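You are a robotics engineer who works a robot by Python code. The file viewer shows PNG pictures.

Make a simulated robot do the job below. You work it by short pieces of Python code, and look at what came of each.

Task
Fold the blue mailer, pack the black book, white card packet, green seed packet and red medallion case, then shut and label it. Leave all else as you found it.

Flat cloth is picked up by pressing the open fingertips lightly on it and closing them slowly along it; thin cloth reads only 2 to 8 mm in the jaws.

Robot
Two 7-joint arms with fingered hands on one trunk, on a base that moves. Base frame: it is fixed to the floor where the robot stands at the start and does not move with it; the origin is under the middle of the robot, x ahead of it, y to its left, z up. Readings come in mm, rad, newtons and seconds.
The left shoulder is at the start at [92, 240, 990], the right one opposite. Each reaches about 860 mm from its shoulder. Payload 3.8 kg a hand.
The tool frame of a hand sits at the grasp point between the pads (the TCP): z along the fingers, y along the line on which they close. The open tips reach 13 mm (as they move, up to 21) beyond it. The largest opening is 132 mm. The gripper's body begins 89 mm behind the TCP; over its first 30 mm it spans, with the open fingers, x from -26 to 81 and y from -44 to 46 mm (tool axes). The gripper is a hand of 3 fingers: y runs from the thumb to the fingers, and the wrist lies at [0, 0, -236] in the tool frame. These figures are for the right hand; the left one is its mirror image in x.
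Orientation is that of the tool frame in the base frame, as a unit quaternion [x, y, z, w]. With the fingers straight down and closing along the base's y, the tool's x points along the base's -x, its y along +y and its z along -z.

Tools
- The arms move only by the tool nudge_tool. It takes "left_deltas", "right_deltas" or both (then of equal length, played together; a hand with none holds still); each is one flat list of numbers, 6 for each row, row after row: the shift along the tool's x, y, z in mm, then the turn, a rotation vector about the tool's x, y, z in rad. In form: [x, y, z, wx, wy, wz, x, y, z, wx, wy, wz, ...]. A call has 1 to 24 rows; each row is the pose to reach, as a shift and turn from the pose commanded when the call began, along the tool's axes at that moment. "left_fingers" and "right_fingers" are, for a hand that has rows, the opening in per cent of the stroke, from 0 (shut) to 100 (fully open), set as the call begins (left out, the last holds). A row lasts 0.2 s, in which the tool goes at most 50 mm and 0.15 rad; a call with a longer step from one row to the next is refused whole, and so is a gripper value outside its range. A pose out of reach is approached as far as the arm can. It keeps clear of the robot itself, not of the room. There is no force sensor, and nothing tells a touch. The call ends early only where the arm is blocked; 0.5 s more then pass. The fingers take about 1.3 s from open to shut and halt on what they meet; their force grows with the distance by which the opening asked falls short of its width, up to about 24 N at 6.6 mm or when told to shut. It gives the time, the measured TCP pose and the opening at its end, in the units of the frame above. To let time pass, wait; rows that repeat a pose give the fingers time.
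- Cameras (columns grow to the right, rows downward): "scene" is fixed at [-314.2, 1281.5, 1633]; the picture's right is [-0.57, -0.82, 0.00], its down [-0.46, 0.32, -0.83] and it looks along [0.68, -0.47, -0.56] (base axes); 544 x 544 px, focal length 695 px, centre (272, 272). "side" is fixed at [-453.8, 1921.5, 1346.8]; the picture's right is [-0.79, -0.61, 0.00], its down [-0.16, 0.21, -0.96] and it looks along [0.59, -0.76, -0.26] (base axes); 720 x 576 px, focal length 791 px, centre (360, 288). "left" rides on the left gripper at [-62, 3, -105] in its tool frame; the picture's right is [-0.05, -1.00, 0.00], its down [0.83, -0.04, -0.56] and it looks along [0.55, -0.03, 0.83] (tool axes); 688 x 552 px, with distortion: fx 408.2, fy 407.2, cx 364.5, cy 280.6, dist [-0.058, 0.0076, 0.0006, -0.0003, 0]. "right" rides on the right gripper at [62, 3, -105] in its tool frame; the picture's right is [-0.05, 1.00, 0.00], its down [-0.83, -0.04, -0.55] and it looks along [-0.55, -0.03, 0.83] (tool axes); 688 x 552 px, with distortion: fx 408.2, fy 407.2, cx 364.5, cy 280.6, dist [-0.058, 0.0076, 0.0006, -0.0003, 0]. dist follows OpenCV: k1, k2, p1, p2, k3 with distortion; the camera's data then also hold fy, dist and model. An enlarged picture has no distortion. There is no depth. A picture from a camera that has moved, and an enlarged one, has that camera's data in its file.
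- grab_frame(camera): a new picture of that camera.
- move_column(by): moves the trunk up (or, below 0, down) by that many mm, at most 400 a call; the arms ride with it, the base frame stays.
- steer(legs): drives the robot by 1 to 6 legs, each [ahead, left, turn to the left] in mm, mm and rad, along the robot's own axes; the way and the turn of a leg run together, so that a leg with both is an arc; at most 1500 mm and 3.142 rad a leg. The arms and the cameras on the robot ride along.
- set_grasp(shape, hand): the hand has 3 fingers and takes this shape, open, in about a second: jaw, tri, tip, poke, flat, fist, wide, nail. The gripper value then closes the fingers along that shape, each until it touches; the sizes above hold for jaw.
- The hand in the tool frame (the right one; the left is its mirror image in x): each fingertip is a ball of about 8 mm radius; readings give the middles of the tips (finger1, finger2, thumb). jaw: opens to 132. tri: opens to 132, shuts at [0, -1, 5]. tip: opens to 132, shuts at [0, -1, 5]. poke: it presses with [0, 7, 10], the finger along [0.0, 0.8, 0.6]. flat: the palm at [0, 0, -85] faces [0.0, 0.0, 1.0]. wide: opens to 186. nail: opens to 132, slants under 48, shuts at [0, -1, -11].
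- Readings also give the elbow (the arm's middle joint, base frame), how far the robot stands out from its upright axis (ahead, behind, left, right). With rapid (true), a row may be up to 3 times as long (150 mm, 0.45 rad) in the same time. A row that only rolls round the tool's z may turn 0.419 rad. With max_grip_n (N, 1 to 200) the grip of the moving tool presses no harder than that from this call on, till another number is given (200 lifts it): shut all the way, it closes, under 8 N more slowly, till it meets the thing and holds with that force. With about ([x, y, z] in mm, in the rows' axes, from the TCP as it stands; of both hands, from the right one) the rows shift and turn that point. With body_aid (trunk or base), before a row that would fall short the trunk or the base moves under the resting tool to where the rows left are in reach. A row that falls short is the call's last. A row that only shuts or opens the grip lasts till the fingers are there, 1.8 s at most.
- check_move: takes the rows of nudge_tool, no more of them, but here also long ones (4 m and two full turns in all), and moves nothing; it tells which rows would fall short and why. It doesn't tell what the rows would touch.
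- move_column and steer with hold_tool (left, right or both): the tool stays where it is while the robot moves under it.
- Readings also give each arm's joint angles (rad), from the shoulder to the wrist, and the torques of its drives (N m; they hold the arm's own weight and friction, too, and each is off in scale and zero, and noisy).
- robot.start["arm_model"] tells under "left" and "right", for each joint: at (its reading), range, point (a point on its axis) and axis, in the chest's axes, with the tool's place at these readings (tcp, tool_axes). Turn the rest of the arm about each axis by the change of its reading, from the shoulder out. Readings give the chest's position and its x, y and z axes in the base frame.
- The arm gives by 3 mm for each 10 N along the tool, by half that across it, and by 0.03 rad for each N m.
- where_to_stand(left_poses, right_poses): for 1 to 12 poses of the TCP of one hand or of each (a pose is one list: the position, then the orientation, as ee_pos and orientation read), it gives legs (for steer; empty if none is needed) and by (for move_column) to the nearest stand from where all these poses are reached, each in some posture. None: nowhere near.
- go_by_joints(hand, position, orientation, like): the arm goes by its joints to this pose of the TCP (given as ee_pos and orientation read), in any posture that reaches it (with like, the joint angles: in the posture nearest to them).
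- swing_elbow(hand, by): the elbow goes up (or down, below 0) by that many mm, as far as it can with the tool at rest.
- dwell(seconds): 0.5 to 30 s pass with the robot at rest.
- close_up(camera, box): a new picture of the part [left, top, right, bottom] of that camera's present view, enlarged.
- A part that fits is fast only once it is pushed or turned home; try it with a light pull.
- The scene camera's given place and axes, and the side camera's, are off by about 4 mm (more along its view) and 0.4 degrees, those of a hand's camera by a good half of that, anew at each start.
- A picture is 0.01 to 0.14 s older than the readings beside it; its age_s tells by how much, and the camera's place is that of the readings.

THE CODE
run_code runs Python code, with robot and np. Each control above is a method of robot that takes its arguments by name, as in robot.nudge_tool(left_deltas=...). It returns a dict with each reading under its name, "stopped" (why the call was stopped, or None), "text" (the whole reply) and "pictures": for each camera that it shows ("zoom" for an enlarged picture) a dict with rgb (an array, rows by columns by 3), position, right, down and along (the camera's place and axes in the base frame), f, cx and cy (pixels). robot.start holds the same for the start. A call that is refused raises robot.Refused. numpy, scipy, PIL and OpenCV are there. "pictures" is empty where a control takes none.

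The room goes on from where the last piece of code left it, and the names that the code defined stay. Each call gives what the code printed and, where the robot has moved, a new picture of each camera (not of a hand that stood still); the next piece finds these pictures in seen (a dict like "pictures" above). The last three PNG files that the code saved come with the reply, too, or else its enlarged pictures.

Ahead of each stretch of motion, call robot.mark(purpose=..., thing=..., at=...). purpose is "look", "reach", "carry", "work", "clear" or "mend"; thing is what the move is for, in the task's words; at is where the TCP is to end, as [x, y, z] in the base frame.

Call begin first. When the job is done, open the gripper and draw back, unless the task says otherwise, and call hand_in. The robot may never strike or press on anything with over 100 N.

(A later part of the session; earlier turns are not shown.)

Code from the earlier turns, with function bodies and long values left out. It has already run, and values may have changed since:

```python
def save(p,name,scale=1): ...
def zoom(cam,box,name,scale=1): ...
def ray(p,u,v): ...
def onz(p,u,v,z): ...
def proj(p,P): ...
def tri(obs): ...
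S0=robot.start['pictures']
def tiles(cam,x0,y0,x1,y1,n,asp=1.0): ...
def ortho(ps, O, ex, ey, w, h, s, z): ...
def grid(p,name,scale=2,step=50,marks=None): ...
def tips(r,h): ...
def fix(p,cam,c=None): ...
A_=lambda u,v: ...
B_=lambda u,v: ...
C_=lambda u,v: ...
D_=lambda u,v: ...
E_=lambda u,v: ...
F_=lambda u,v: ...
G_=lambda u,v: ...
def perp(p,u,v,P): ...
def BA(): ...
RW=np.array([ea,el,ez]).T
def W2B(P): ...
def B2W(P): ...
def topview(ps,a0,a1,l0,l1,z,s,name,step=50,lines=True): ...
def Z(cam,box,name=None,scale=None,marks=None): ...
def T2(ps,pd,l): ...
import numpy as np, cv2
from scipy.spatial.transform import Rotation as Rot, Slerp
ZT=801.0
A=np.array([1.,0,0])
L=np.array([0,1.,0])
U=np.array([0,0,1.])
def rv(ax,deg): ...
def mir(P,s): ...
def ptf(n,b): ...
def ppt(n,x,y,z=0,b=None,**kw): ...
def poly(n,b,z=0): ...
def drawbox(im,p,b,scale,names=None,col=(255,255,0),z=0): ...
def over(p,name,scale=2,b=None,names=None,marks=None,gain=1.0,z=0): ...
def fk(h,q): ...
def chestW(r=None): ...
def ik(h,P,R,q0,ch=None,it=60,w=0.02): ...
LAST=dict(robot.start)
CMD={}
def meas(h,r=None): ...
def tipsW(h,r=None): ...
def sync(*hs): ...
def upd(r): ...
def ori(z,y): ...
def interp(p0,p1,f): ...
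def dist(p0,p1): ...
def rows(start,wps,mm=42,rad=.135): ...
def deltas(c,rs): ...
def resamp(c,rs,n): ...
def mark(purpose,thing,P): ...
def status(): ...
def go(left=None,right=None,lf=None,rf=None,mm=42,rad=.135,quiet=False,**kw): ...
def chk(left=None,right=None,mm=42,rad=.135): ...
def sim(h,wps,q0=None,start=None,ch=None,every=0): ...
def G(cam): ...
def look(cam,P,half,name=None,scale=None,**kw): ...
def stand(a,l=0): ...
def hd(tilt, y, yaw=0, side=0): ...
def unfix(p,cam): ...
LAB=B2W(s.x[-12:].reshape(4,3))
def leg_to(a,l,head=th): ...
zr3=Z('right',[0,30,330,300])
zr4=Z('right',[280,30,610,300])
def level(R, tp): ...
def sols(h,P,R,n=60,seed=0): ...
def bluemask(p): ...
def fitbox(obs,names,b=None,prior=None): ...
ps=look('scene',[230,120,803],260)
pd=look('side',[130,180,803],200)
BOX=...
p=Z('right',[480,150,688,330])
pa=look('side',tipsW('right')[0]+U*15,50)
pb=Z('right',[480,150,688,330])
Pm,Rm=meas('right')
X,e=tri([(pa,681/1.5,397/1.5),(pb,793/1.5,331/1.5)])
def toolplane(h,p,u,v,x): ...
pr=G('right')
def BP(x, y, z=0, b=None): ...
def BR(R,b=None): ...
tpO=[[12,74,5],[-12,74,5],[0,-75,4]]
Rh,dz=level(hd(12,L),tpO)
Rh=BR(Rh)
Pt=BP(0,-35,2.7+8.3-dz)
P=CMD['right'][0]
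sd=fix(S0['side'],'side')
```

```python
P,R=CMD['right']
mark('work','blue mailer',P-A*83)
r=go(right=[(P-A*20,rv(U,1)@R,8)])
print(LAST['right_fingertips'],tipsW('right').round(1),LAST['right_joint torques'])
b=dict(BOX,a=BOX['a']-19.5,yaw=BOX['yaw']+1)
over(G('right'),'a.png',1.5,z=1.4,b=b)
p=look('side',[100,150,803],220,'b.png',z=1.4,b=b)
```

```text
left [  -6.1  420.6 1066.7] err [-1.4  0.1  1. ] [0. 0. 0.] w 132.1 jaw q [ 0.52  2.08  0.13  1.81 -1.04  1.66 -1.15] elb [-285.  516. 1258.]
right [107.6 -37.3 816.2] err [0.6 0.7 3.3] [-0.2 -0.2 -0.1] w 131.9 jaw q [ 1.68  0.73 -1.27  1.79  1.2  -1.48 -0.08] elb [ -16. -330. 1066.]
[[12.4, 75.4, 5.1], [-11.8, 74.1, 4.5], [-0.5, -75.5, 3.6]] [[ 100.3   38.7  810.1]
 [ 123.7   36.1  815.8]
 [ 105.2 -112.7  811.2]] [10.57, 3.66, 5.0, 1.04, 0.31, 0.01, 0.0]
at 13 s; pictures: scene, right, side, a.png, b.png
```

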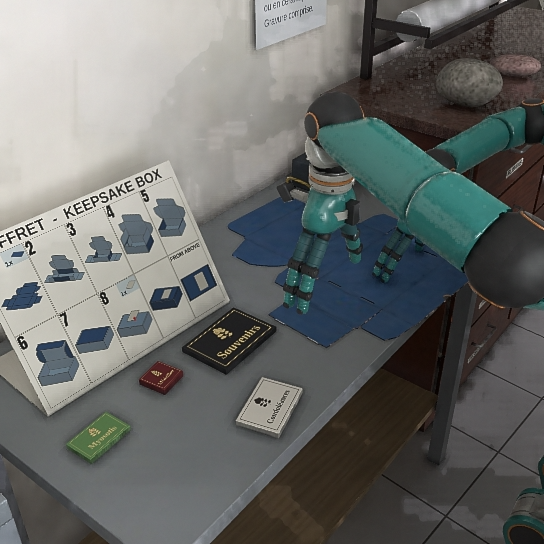

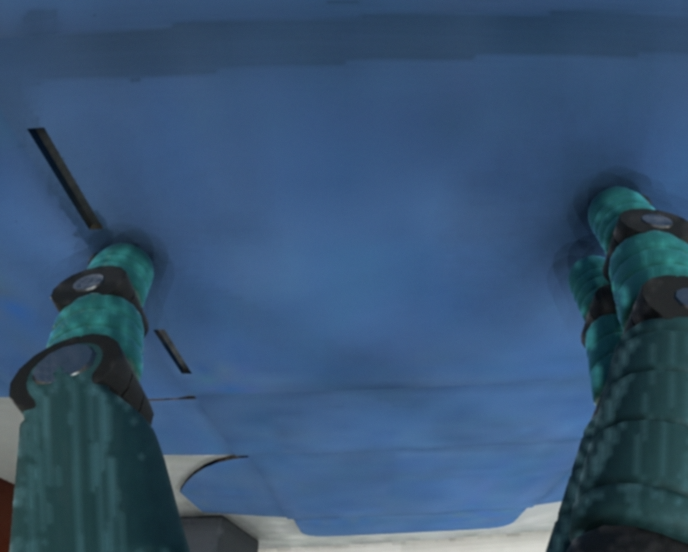

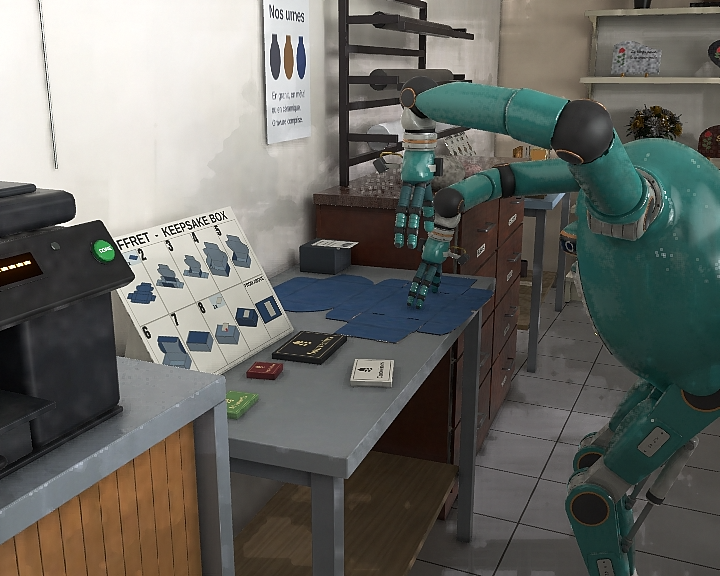

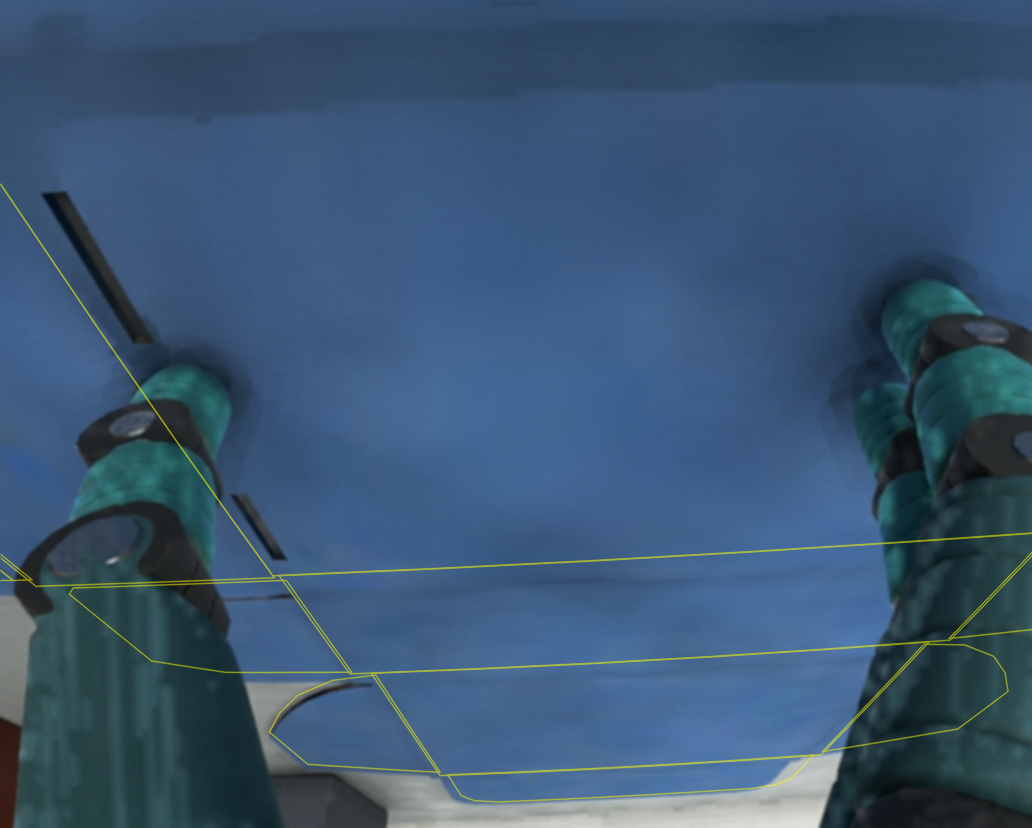

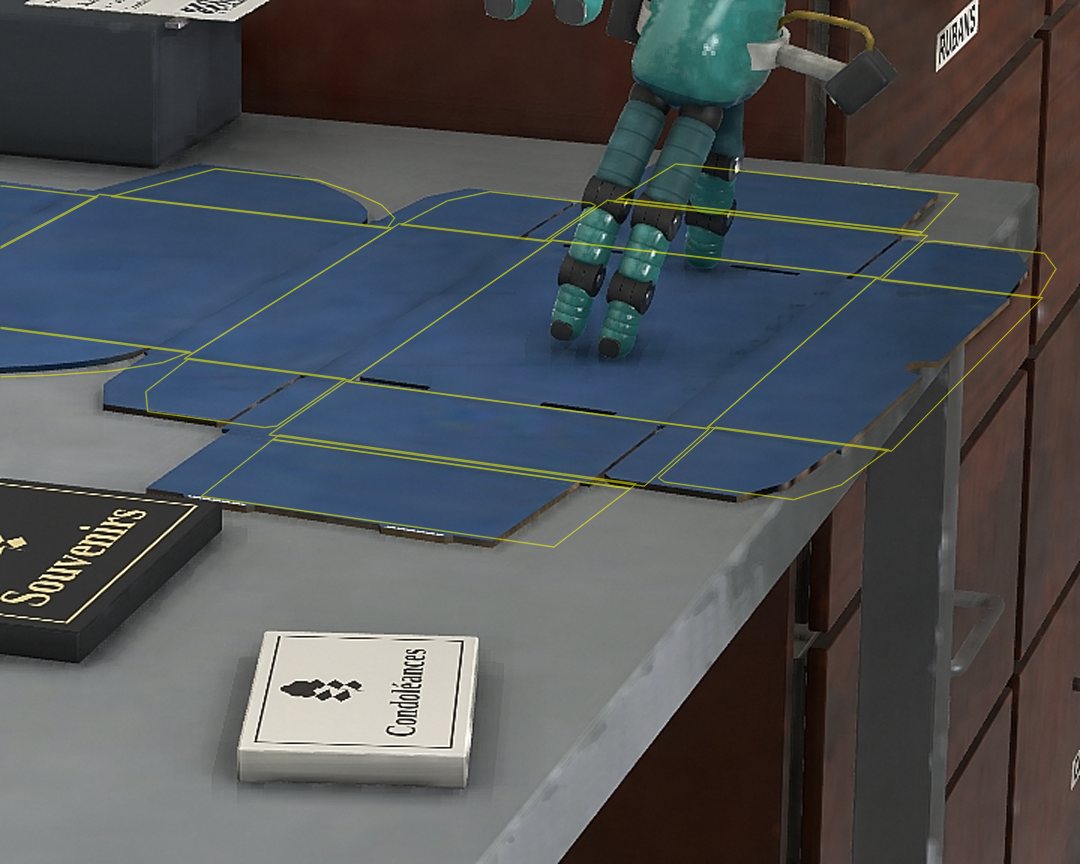

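```python
pd=look('side',[100,150,803],220);pr=G('right')
BOX=fitbox([(pd,1.5,104,405,'eBL',(138.8,194.8,1.4)),(pd,1.5,494,542,'IL',(-73,284.2,1.4)),(pd,1.5,147,489,'IL',(73,284.2,1.4)),(pd,1.5,736,497,'eFL',(-138.8,194.8,1.4)),(pd,1.5,938,191,'IR',(-73,-284.2,1.4)),(pr,1.5,53,193,'base',(-57.5,-116.6,1.4)),(pr,1.5,141,341,'base',(-25.3,-116.6,1.4)),(pr,1.5,278,558,'base',(57.8,-116.6,1.4))],['a','l','yaw'])
for p,uv in [(zr3,(600/1.7,123/1.7)),(zr4,(100/1.7,70/1.7)),(zr4,(700/1.7,36/1.7)),(zr4,(1100/1.7,12/1.7))]: print('edge',B2W(onz(p,*uv,800)).round(1))
print(ppt('F',-156.6,80).round(1))
Rf=BR(hd(25,-A))
Pf=np.array([-50,90,930.])
QS=sols('left',Pf,Rf)
for q in QS: sim('left',[((-20,90,800),Rf),((20,90,855),Rf),((95,90,860),BR(hd(5,-A)))],q,start=(Pf,Rf))
Rf2=BR(hd(25,A));print('thumb below')
QS2=sols('left',Pf,Rf2)
for q in QS2: sim('left',[((-20,90,800),Rf2),((20,90,855),Rf2),((95,90,860),BR(hd(5,A)))],q,start=(Pf,Rf2))
```

```text
{'a': 126.1, 'l': -3.5, 'yaw': -4.5} res [0.9 0.8 0.9 0.9 1.3 0.3 0.7 1.1]
edge [-10.7 -86.6 800. ]
edge [-12.6  29.5 800. ]
edge [-12.5 172.4 800. ]
edge [-12.7 265.6 800. ]
[-23.7  88.5 802.4]
thumb below
at 13 s; pictures: 096_zoom.png
```

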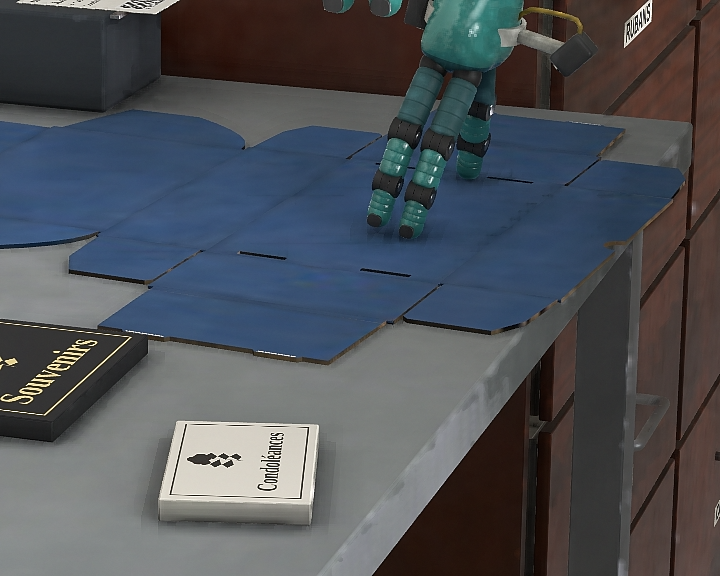

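```python
Rf=BR(hd(15,-A));Pf=np.array([-20,120,900.])
QS=sols('left',Pf,Rf)
for q in QS: sim('left',[((0,55,810),BR(hd(25,-A))),((30,75,865),BR(hd(25,-A))),((105,90,860),BR(hd(5,-A)))],q,start=(Pf,Rf))
Rf2=BR(hd(15,A));print('thumb below')
QS2=sols('left',Pf,Rf2)
for q in QS2: sim('left',[((0,55,810),BR(hd(25,A))),((30,75,865),BR(hd(25,A))),((105,90,860),BR(hd(5,A)))],q,start=(Pf,Rf2))
```

```text
thumb below
[ 2.23  1.15 -1.73  2.46 -1.73  1.21 -1.41] [ -73.  403. 1238.] dq 1.86
[ 2.43  1.11 -1.96  2.45  1.42 -1.05  1.76] [ -82.  383. 1279.] dq 2.91
left rows 8 worst 0.0 margins [0.81 1.18 0.75 0.07 0.64 0.7  1.07] end q [ 2.08  0.93 -1.71  1.8  -1.48  1.19 -1.93] elbow [ -30.  351. 1192.]
left rows 8 worst 0.0 margins [0.64 1.15 0.62 0.08 1.16 0.79 0.84] end q [ 2.14  0.92 -1.79  1.8   1.7  -1.14  1.2 ] elbow [ -31.  344. 1206.]
at 13 s; pictures: none, as the robot has not moved
```

```python
def gbj(h,P,R,like):
    r=upd(robot.go_by_joints(hand=h,position=[float(v) for v in W2B(P)],orientation=[float(v) for v in Rot.from_matrix(RW@R).as_quat()],like=[float(v) for v in like]))
    CMD[h]=(np.array(P,float),R);status();return r
def shape(h,s):
    r=upd(robot.set_grasp(shape=s,hand=h));print(s,LAST[h+'_fingertips'],LAST[h+'_grip_width']);return r
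Rf=BR(hd(15,-A));Pf=np.array([-15,135,885.])
q,e,a,pts=ik('left',Pf,Rf,[2.0,1.2,-1.5,2.4,-1.8,1.3,1.7],w=0.0);print(q.round(2),e,a,pts[3])
Pf=np.array([0,125,880.])
q,e,a,pts=ik('left',Pf,Rf,[2.0,1.2,-1.5,2.4,-1.8,1.3,1.7],w=0.0);print(q.round(2),e,a,pts[3])
for q0 in ([2.0,1.2,-1.5,2.4,-1.8,1.3,1.7],[2.0,1.2,-1.5,2.4,1.3,-1.3,-1.4]):
    q,e,a,pts=ik('left',Pf,Rf,q0,w=0.0);print(q.round(2),e,a,pts[3])
    sim('left',[((0,55,810),BR(hd(25,-A))),((30,75,865),BR(hd(25,-A))),((105,90,860),BR(hd(5,-A)))],q,start=(Pf,Rf))
q,e,a,pts=ik('left',Pf,Rf,[2.0,1.2,-1.5,2.4,-1.8,1.3,1.7],w=0.0)
mark('reach','front wall of the blue mailer',Pf)
shape('left','nail')
```

```text
[ 1.99  1.2  -1.54  2.46 -1.81  1.33  1.67] 1.2249176297111342e-07 4.822611845148456e-10 [ -74.6314111   429.50444746 1187.34880317]
[ 1.98  1.16 -1.54  2.4  -1.81  1.32  1.65] 3.907945881364567e-08 1.5623783156529964e-10 [ -65.75796937  419.26280518 1183.15086073]
[ 1.98  1.16 -1.54  2.4  -1.81  1.32  1.65] 3.907945881364567e-08 1.5623783156529964e-10 [ -65.75796937  419.26280518 1183.15086073]
left rows 8 worst 0.0 margins [0.98 1.21 0.9  0.11 0.62 0.58 1.01] end q [ 1.98  0.93 -1.57  1.8  -1.55  1.29  1.22] elbow [ -28.  359. 1166.]
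[ 1.98  1.16 -1.54  2.4   1.33 -1.32 -1.5 ] 5.5956853212780485e-08 2.1716496070858866e-10 [ -65.76877282  419.10685959 1183.66465154]
left rows 8 worst 0.0 margins [0.98 1.21 0.9  0.11 1.27 0.58 1.08] end q [ 1.98  0.93 -1.57  1.8   1.6  -1.29 -1.92] elbow [ -28.  359. 1166.]
nail [[-12.2, 73.9, 5.3], [12.3, 74.0, 5.4], [0.4, -74.6, 4.2]] 132.1
at 14 s; pictures: scene, side
```

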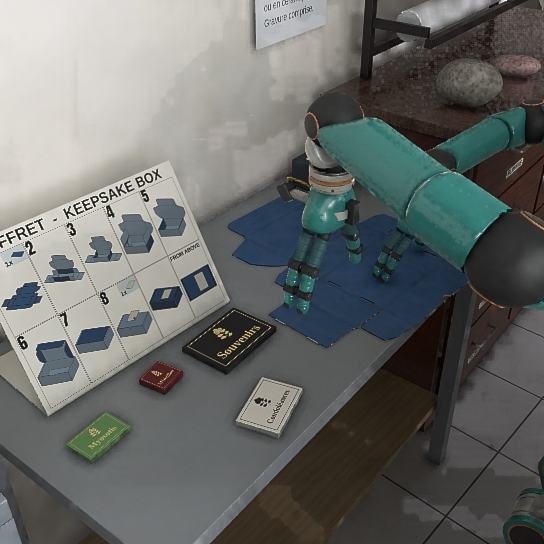

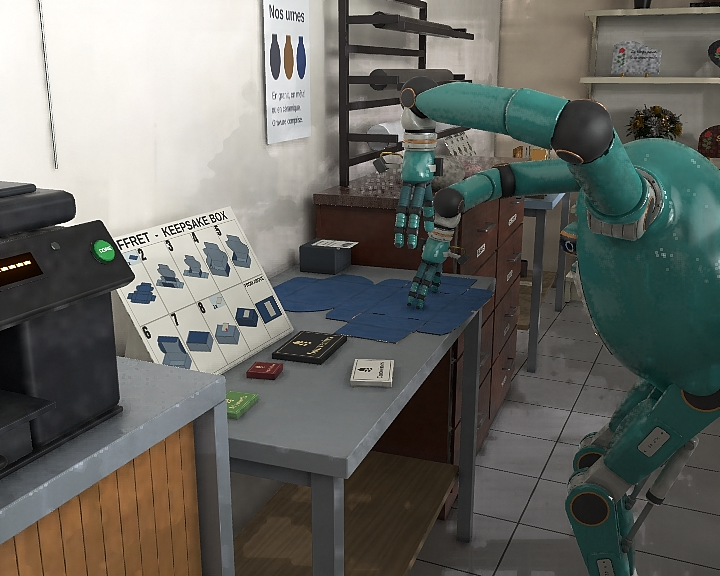

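```python
Pf=np.array([0,130,890.])
q,e,a,pts=ik('left',Pf,Rf,[2.0,1.2,-1.5,2.4,-1.8,1.3,1.7],w=0.0);print(q.round(2),e)
q0=np.array(LAST['left_joint angles']);cp,cR=chestW()
zs=[]
for f in np.linspace(0,1,7):
    p,R,pts,_=fk('left',q0+(q-q0)*f);zs.append((cR@p+cp)[2]);print((cR@p+cp).round(0),(cR@R[:,2]).round(2),(cR@pts[3]+cp).round(0))
if min(zs)>860: r=gbj('left',Pf,Rf,q)
```

```text
[ 2.    1.19 -1.53  2.41 -1.78  1.33  1.62] 9.548999616695448e-08
[  -6.  420. 1066.] [ 0. -0. -1.] [-286.  517. 1259.]
[   2.  415. 1013.] [ 0.02 -0.04 -1.  ] [-278.  537. 1215.]
[ 17. 375. 964.] [ 0.04 -0.07 -1.  ] [-250.  543. 1175.]
[ 30. 312. 929.] [ 0.07 -0.08 -0.99] [-207.  534. 1149.]
[ 32. 239. 908.] [ 0.11 -0.08 -0.99] [-156.  510. 1142.]
[ 21. 174. 897.] [ 0.17 -0.06 -0.98] [-108.  472. 1156.]
[  0. 130. 890.] [ 0.26 -0.02 -0.97] [ -72.  425. 1189.]
left [ -0.  130.1 889.4] err [-0.   0.1 -0.6] [ 0.2 -0.1 -0.2] w 132.1 nail q [ 1.98  1.18 -1.51  2.41 -1.78  1.34  1.62] elb [ -72.  422. 1183.]
right [108.1 -37.4 816.2] err [1.1 0.5 3.3] [-0.4 -0.1  0.2] w 131.5 jaw q [ 1.69  0.73 -1.28  1.79  1.21 -1.48 -0.09] elb [ -13. -326. 1066.]
at 18 s; pictures: scene, left, side
```

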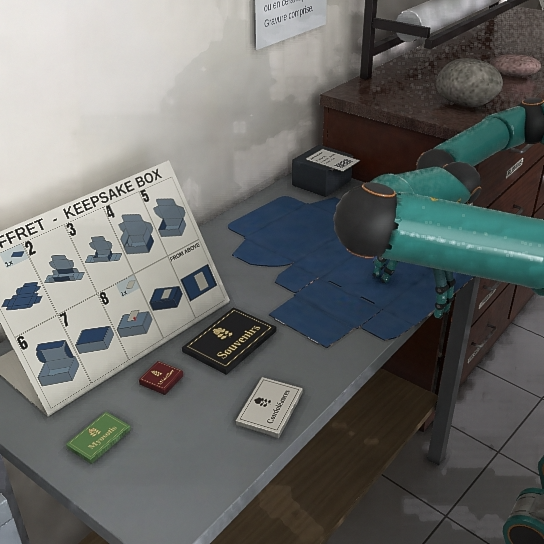

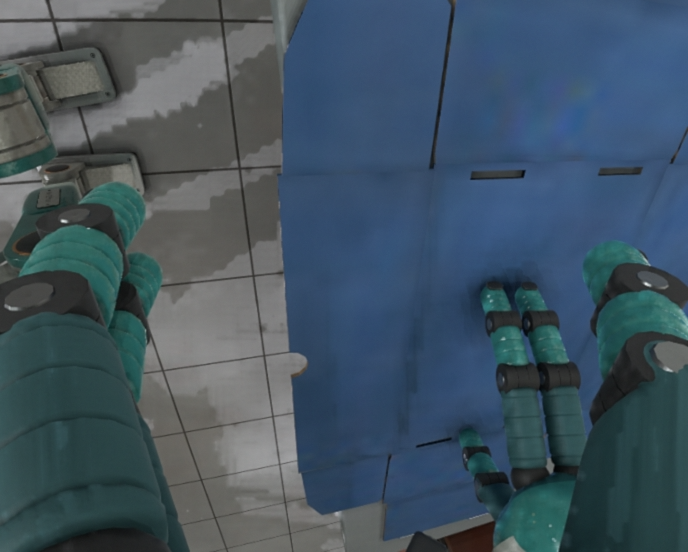

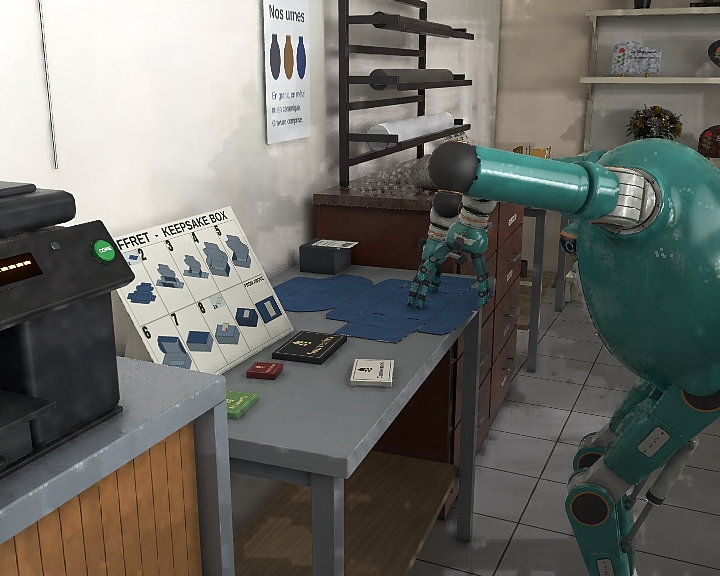

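```python
P,R=CMD['right']
mark('reach','front wall of the blue mailer',[-15,65,842])
r=go(left=[((-15,65,842),BR(hd(25,-A)),20)],right=[(P+U*7,None),(P+A*20+U*7,None),(P+A*20,None)],lf=33)
print(LAST['left_fingertips'],tipsW('left').round(1))
pd=look('side',meas('left')[0]+U*25,75,'a.png',b=False,marks=tipsW('left'),gain=1.3)
pl=Z('left',[180,130,560,400]);over(pl,'b.png',1.6,b=False,marks=tipsW('left'),gain=1.3)
```

```text
left [-14.9  66.8 843.2] err [0.1 1.8 1.2] [-0.2 -0.   0.1] w 52.0 nail q [ 1.9   0.86 -1.6   2.44 -2.16  1.48  2.  ] elb [ -19.  344. 1139.]
right [128.1 -37.3 816.8] err [1.1 0.7 3.9] [-0.4 -0.1  0.2] w 131.8 jaw q [ 1.69  0.71 -1.28  1.7   1.22 -1.46 -0.15] elb [ -13. -323. 1069.]
[[-12.2, 30.2, -10.3], [12.4, 29.6, -9.0], [0.1, -34.5, -7.3]] [[-45.6  81.3 839.7]
 [-46.4  56.7 838.9]
 [ 13.1  64.6 864.4]]
at 20 s; pictures: scene, right, left, side, a.png, b.png
```

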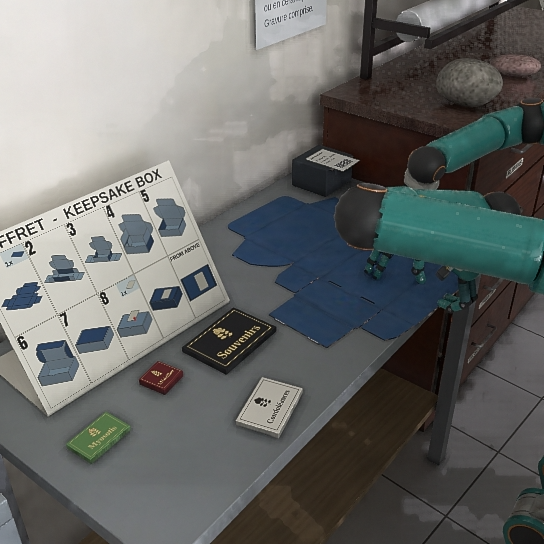

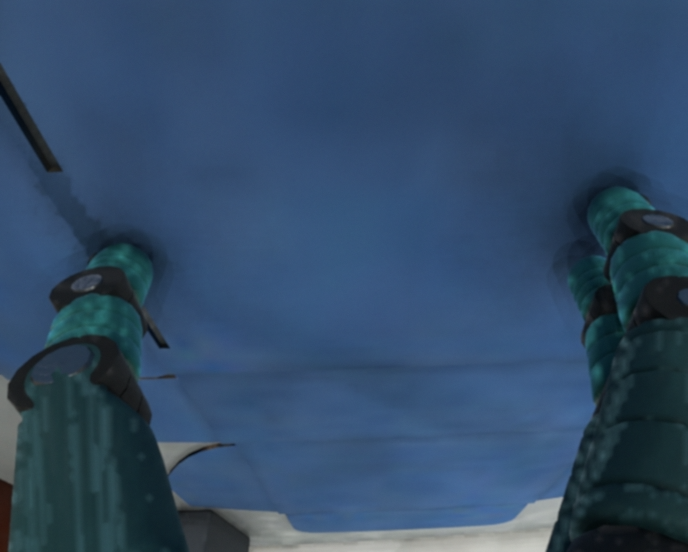

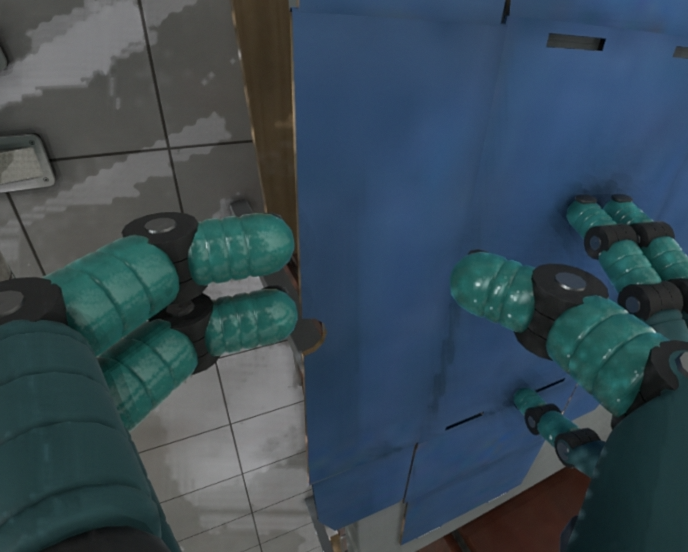

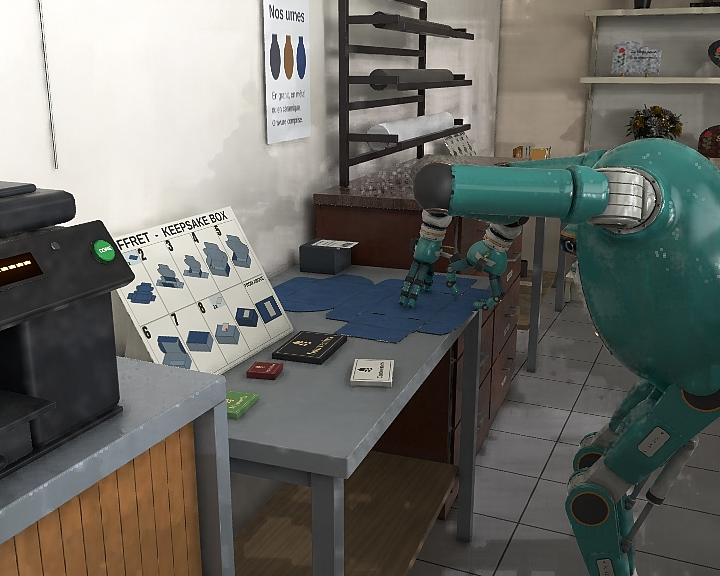

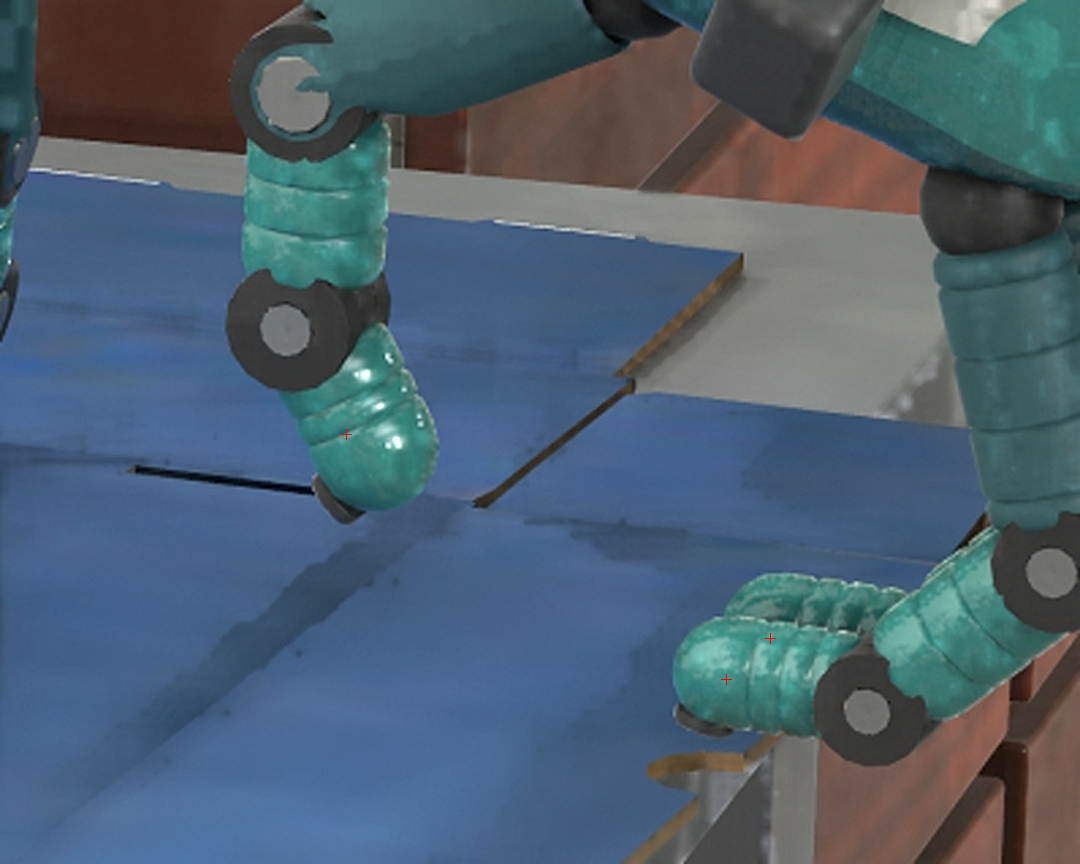

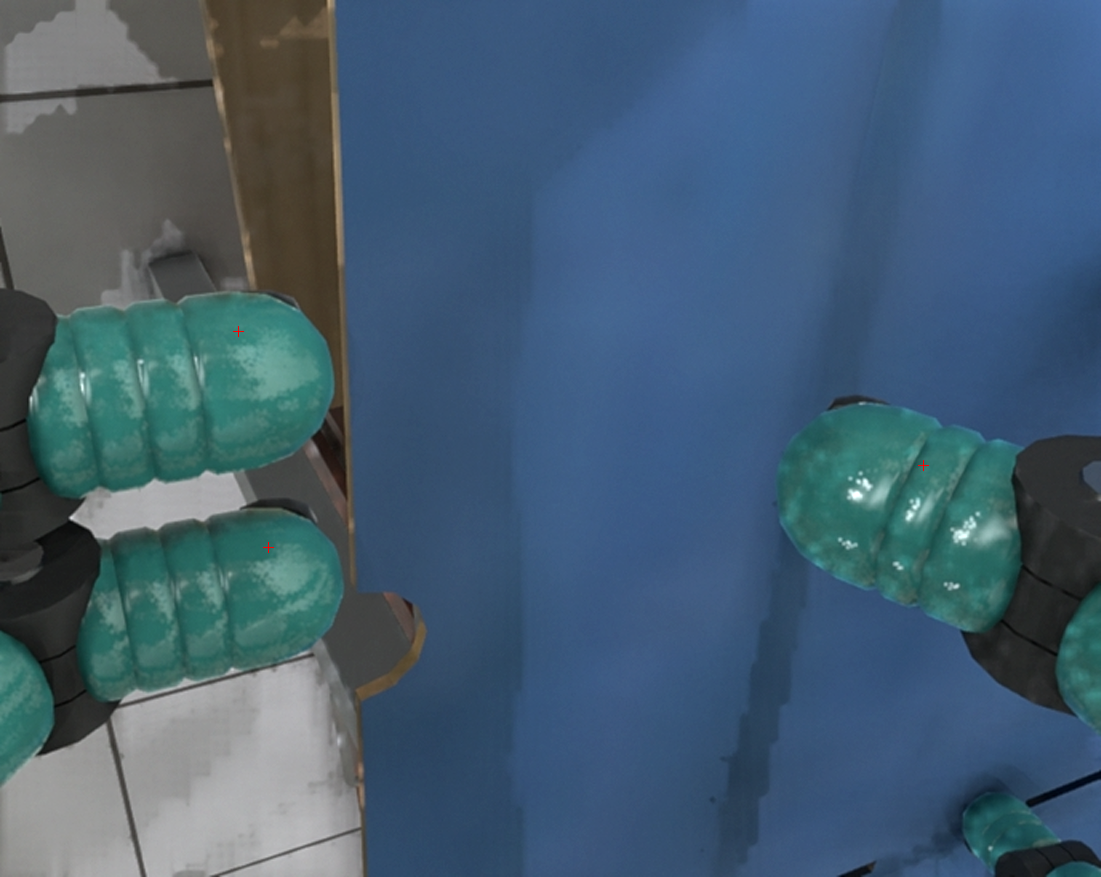

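```python
Rk=BR(hd(30,-A))
fm=np.array([0,26.,-10.5])
def tcp_for(ball,R,tip): return np.array(ball,float)-R@tip
mark('reach','front wall of the blue mailer',tcp_for([-24,57,790],Rk,fm))
r=go(left=[(tcp_for([-43,57,790.5],Rk,fm),Rk,20)])
print(LAST['left_fingertips'],LAST['left_grip_width'],tipsW('left').round(1))
pd=look('side',meas('left')[0]+U*15,75,'a.png',marks=tipsW('left'),gain=1.3,z=1.4)
over(G('left'),'b.png',1.5,marks=tipsW('left'),gain=1.2,z=1.4)
```

```text
left [-16.2  55.  793.7] err [-0.9  0.2 -0.7] [ 0.1 -0.3  0.1] w 42.7 nail q [ 1.81  0.74 -1.72  2.4  -2.42  1.54  2.11] elb [  -9.  322. 1094.]
right [128.  -37.5 816.7] err [1.1 0.5 3.8] [-0.4 -0.1  0.2] w 131.2 jaw q [ 1.69  0.71 -1.28  1.7   1.22 -1.46 -0.15] elb [ -13. -323. 1069.]
[[-11.5, 29.2, -10.7], [11.7, 30.7, -10.8], [0.7, -31.9, -12.5]] 42.7 [[-45.8  68.9 788.2]
 [-48.9  45.8 787.5]
 [  4.9  52.7 820.6]]
at 21 s; pictures: scene, left, side, a.png, b.png
```

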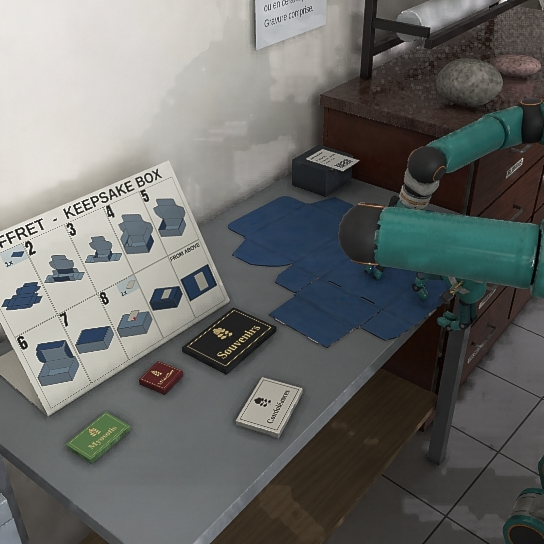

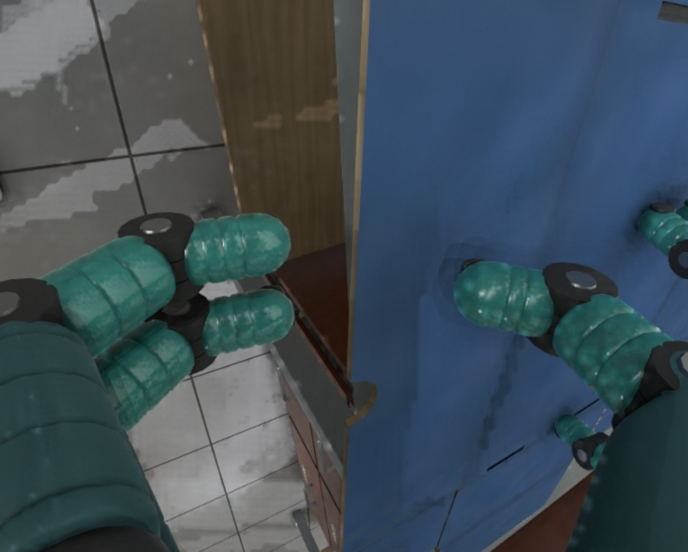

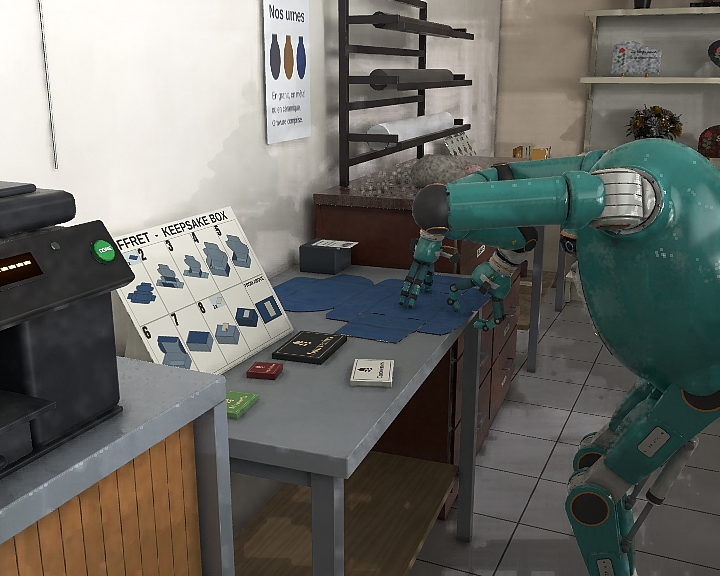

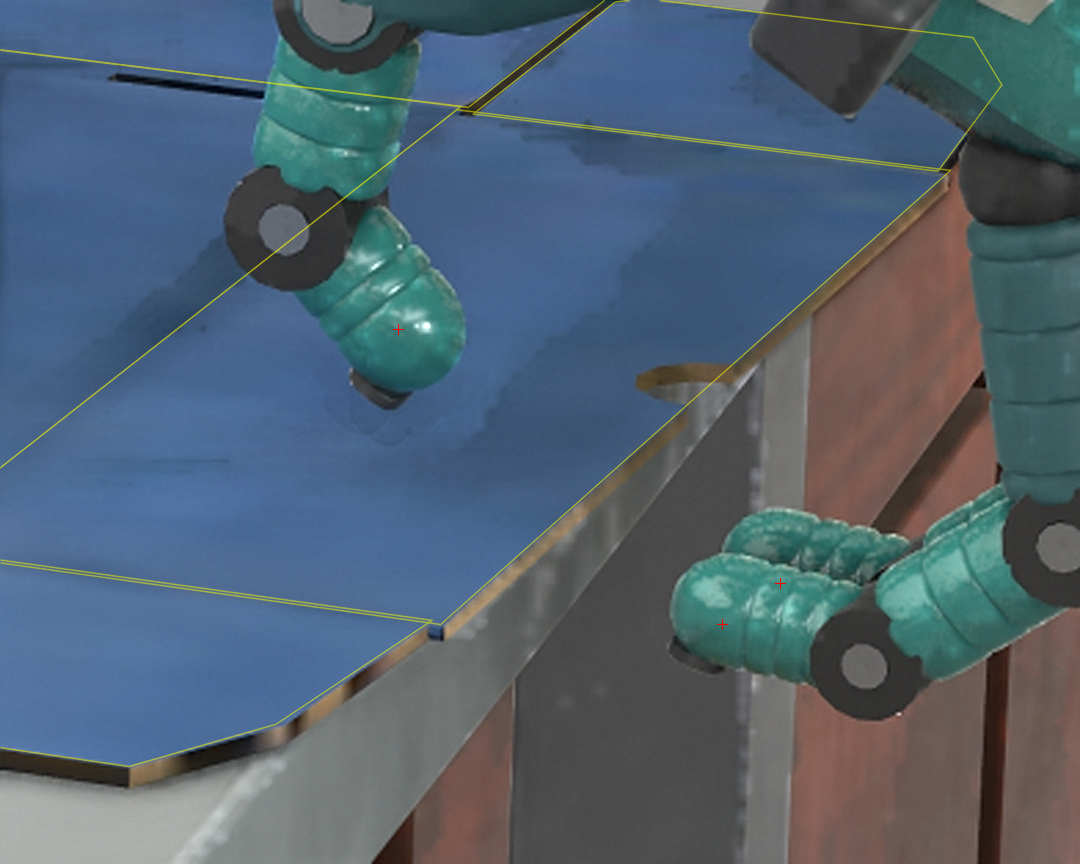

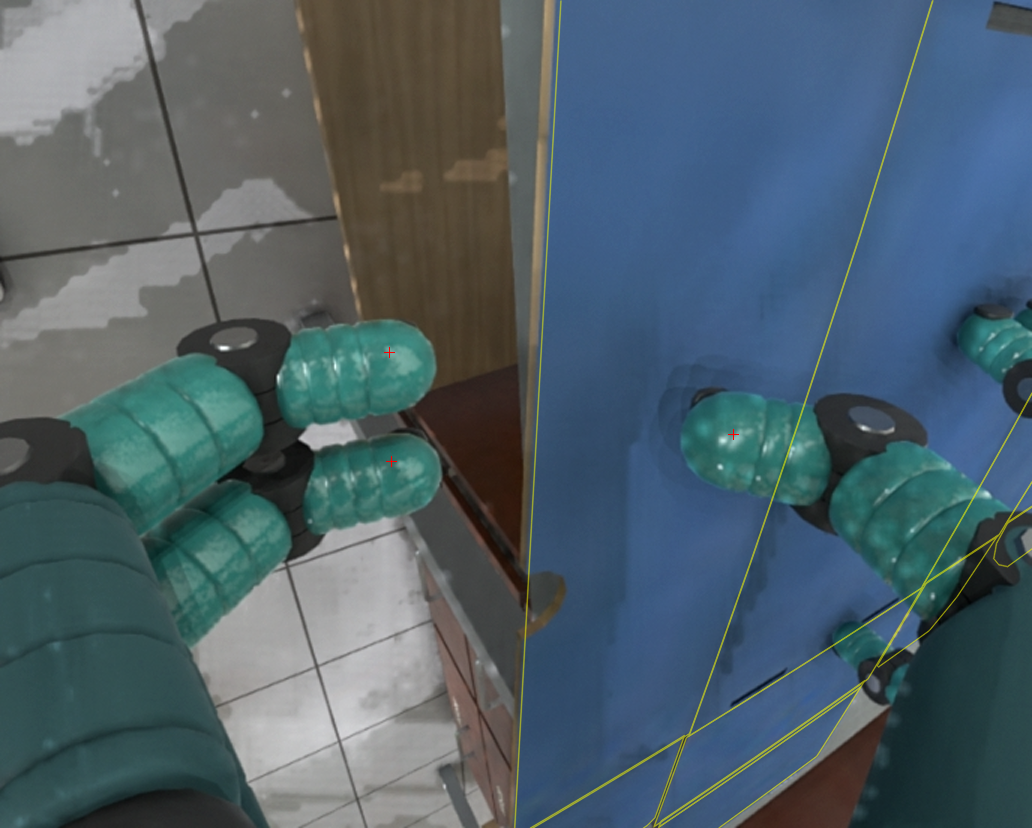

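```python
fm=np.array([0,30.,-10.7])
def fball(beta,rho,y,off=9.9):
    b=np.radians(beta);return BP(-79.2-rho*np.cos(b)-off*np.sin(b),y,1.4+rho*np.sin(b)-off*np.cos(b))
print([fball(b,r_,y).round(1) for b,r_,y in [(0,76,55),(8,75.5,55),(15,73,57),(30,67,62)]])
w=[(tcp_for([-24,57,790.5],Rk,fm),Rk,14),(tcp_for([-24,57,803],Rk,fm),Rk,10)]
for b,r_,y in [(17,71,56),(30,67,62),(45,65,69),(60,64,76),(75,64,82),(88,64,86),(100,64,88)]:
    w.append((tcp_for(fball(b,r_,y),Rk,fm),Rk,20))
mark('work','front wall of the blue mailer',w[-1][0])
r=go(left=w)
print(LAST['left_fingertips'],tipsW('left').round(1),LAST['left_joint torques'])
BOX['F']=100
pd=look('side',BP(-60,60,50),170,'a.png',gain=1.2)
over(G('left'),'b.png',1.5,gain=1.2)
```

```text
[array([-24.3,  63.5, 792.5]), array([-24.4,  63.5, 803.1]), array([-21.2,  65.2, 811.7]), array([-10.7,  69.4, 827.3])]
left [ 87.8  87.6 874.7] err [ 1.1 -0.3  1.8] [ 0.  -0.2 -0. ] w 42.9 nail q [ 1.95  1.   -1.6   2.24 -2.15  1.31  1.72] elb [ -39.  384. 1168.]
right [128.6 -36.5 816. ] err [1.7 1.4 3.1] [-0.2 -0.2  0.2] w 131.8 jaw q [ 1.68  0.7  -1.28  1.7   1.21 -1.45 -0.15] elb [ -15. -324. 1068.]
[[-11.8, 27.8, -11.1], [11.7, 30.7, -10.8], [0.7, -31.9, -12.5]] [[ 59.2 101.7 870.3]
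 [ 55.   78.4 868.6]
 [108.9  85.2 901.5]] [12.94, 3.6, 5.66, -0.74, -1.31, 0.58, -0.04]
at 24 s; pictures: scene, left, side, a.png, b.png
```

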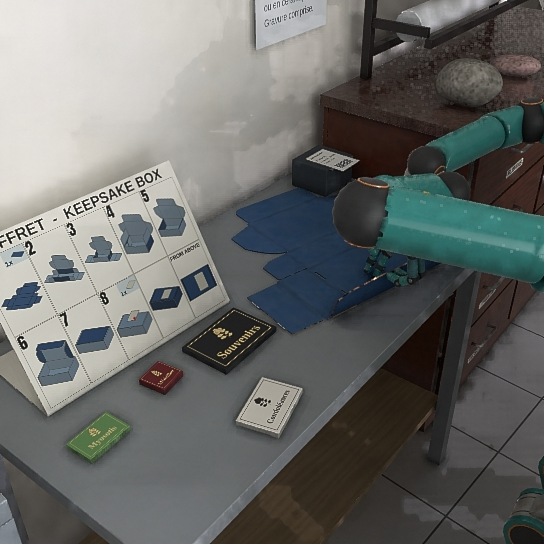

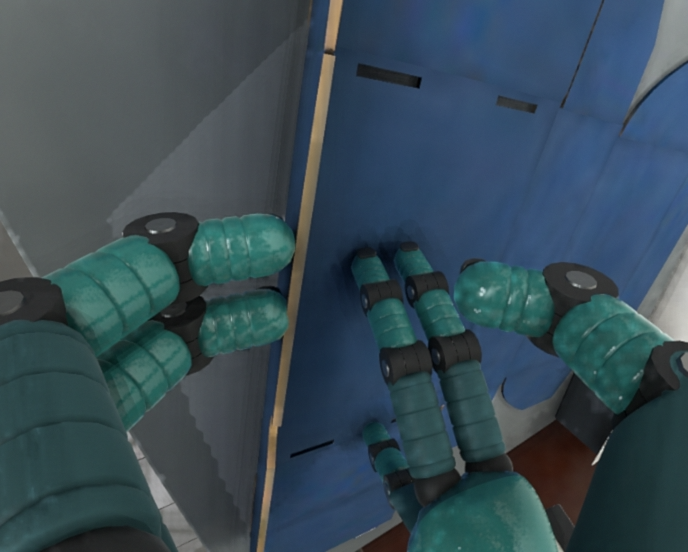

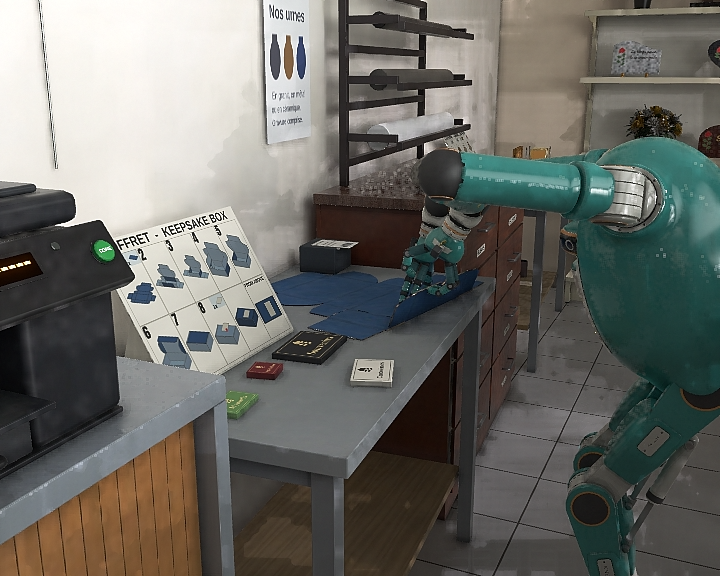

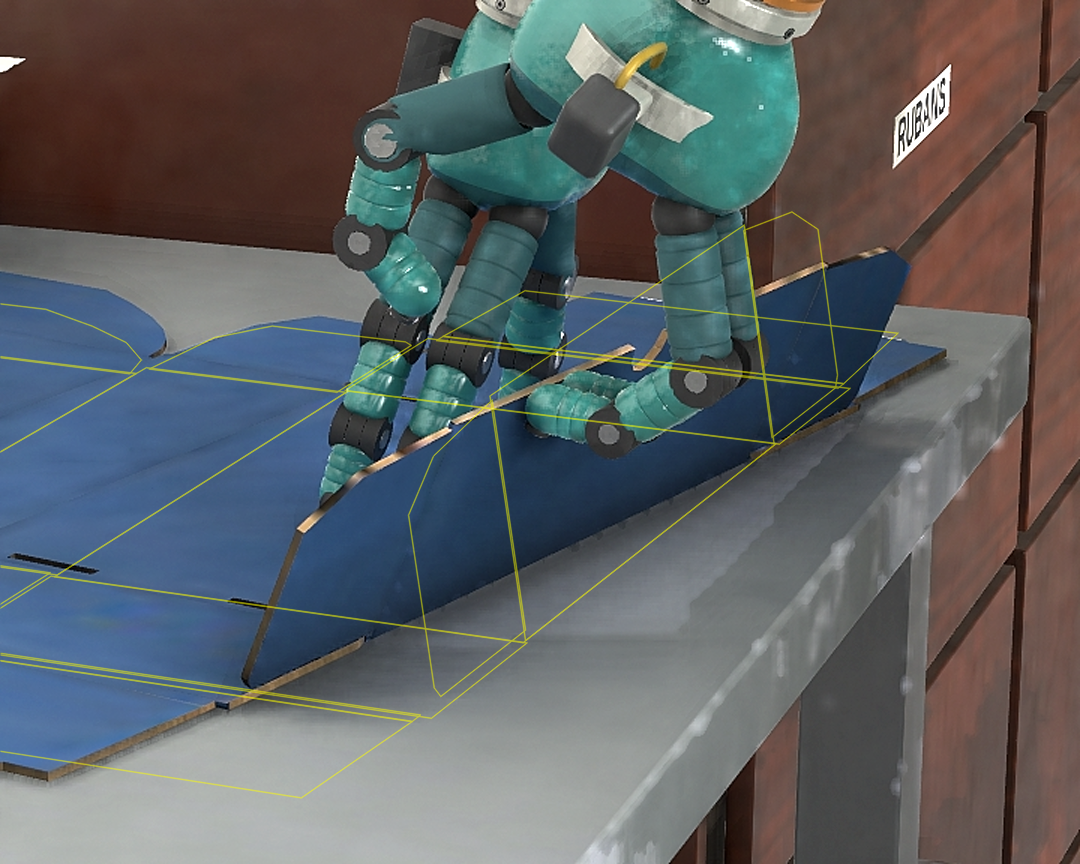

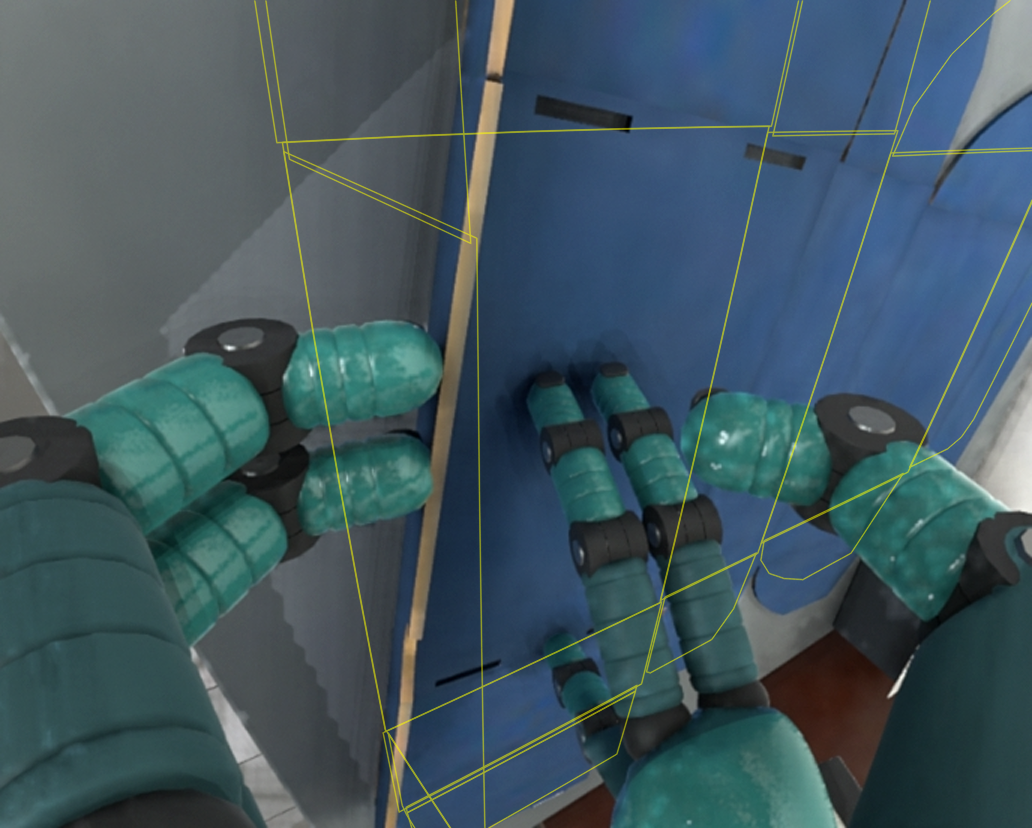

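```python
pd0=pd;pl=G('left')
ps=look('scene',[300,0,803],300);over(ps,'a.png',2,b=False,gain=1.3,marks=LAB)
b=dict(BOX,yaw=-18,F=70,a=150)
BOX=fitbox([(pd0,1.5,49,773,'IL',(-73,284.2,1.4)),(pd0,1.5,945,350,'IR',(-73,-284.2,1.4)),(pd0,1.5,453,424,'F',(-156.6,121,0)),(pd0,1.5,826,264,'F',(-156.6,-121,0)),(pd0,1.5,303,530,'eFL',(-138.8,194.8,0)),(pl,1.5,494,81,'F',(-156.6,121,0)),(pl,1.5,538,105,'base',(-57.5,116.6,1.4)),(pl,1.5,803,163,'base',(57.8,116.6,1.4)),(pl,1.5,437,683,'base',(-57.5,-116.6,1.4))],['a','l','yaw','F','eFL'],b)
over(pd0,'b.png',1.5,gain=1.2)
for n in ('wR','tuck','IR','eBR'): print(n,poly(n,BOX).round(0).tolist())
pz=Z('left',[500,300,688,480]);over(pz,'c.png',1.5,gain=1.5,b=False,marks=LAB)
```

```text
{'a': 149.5, 'l': -0.6, 'yaw': -14.3, 'F': 69.2, 'eFL': -0.2} res [0.7 0.1 0.4 0.2 0.4 0.7 0.5 0.6 0.6]
wR [[276.0, -147.0, 802.0], [275.0, -167.0, 802.0], [285.0, -190.0, 802.0], [301.0, -210.0, 802.0], [323.0, -231.0, 802.0], [377.0, -245.0, 802.0], [417.0, -183.0, 802.0]]
tuck [[424.0, -181.0, 802.0], [474.0, -194.0, 802.0], [490.0, -191.0, 802.0], [500.0, -178.0, 802.0], [542.0, -12.0, 802.0], [540.0, 4.0, 802.0], [527.0, 14.0, 802.0], [477.0, 27.0, 802.0]]
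IR [[24.0, -183.0, 802.0], [172.0, -221.0, 802.0], [150.0, -294.0, 802.0], [9.0, -258.0, 802.0]]
eBR [[200.0, -137.0, 802.0], [270.0, -155.0, 802.0], [254.0, -203.0, 802.0], [236.0, -224.0, 802.0], [185.0, -211.0, 802.0], [182.0, -206.0, 802.0]]
at 24 s; pictures: a.png, b.png, c.png
```

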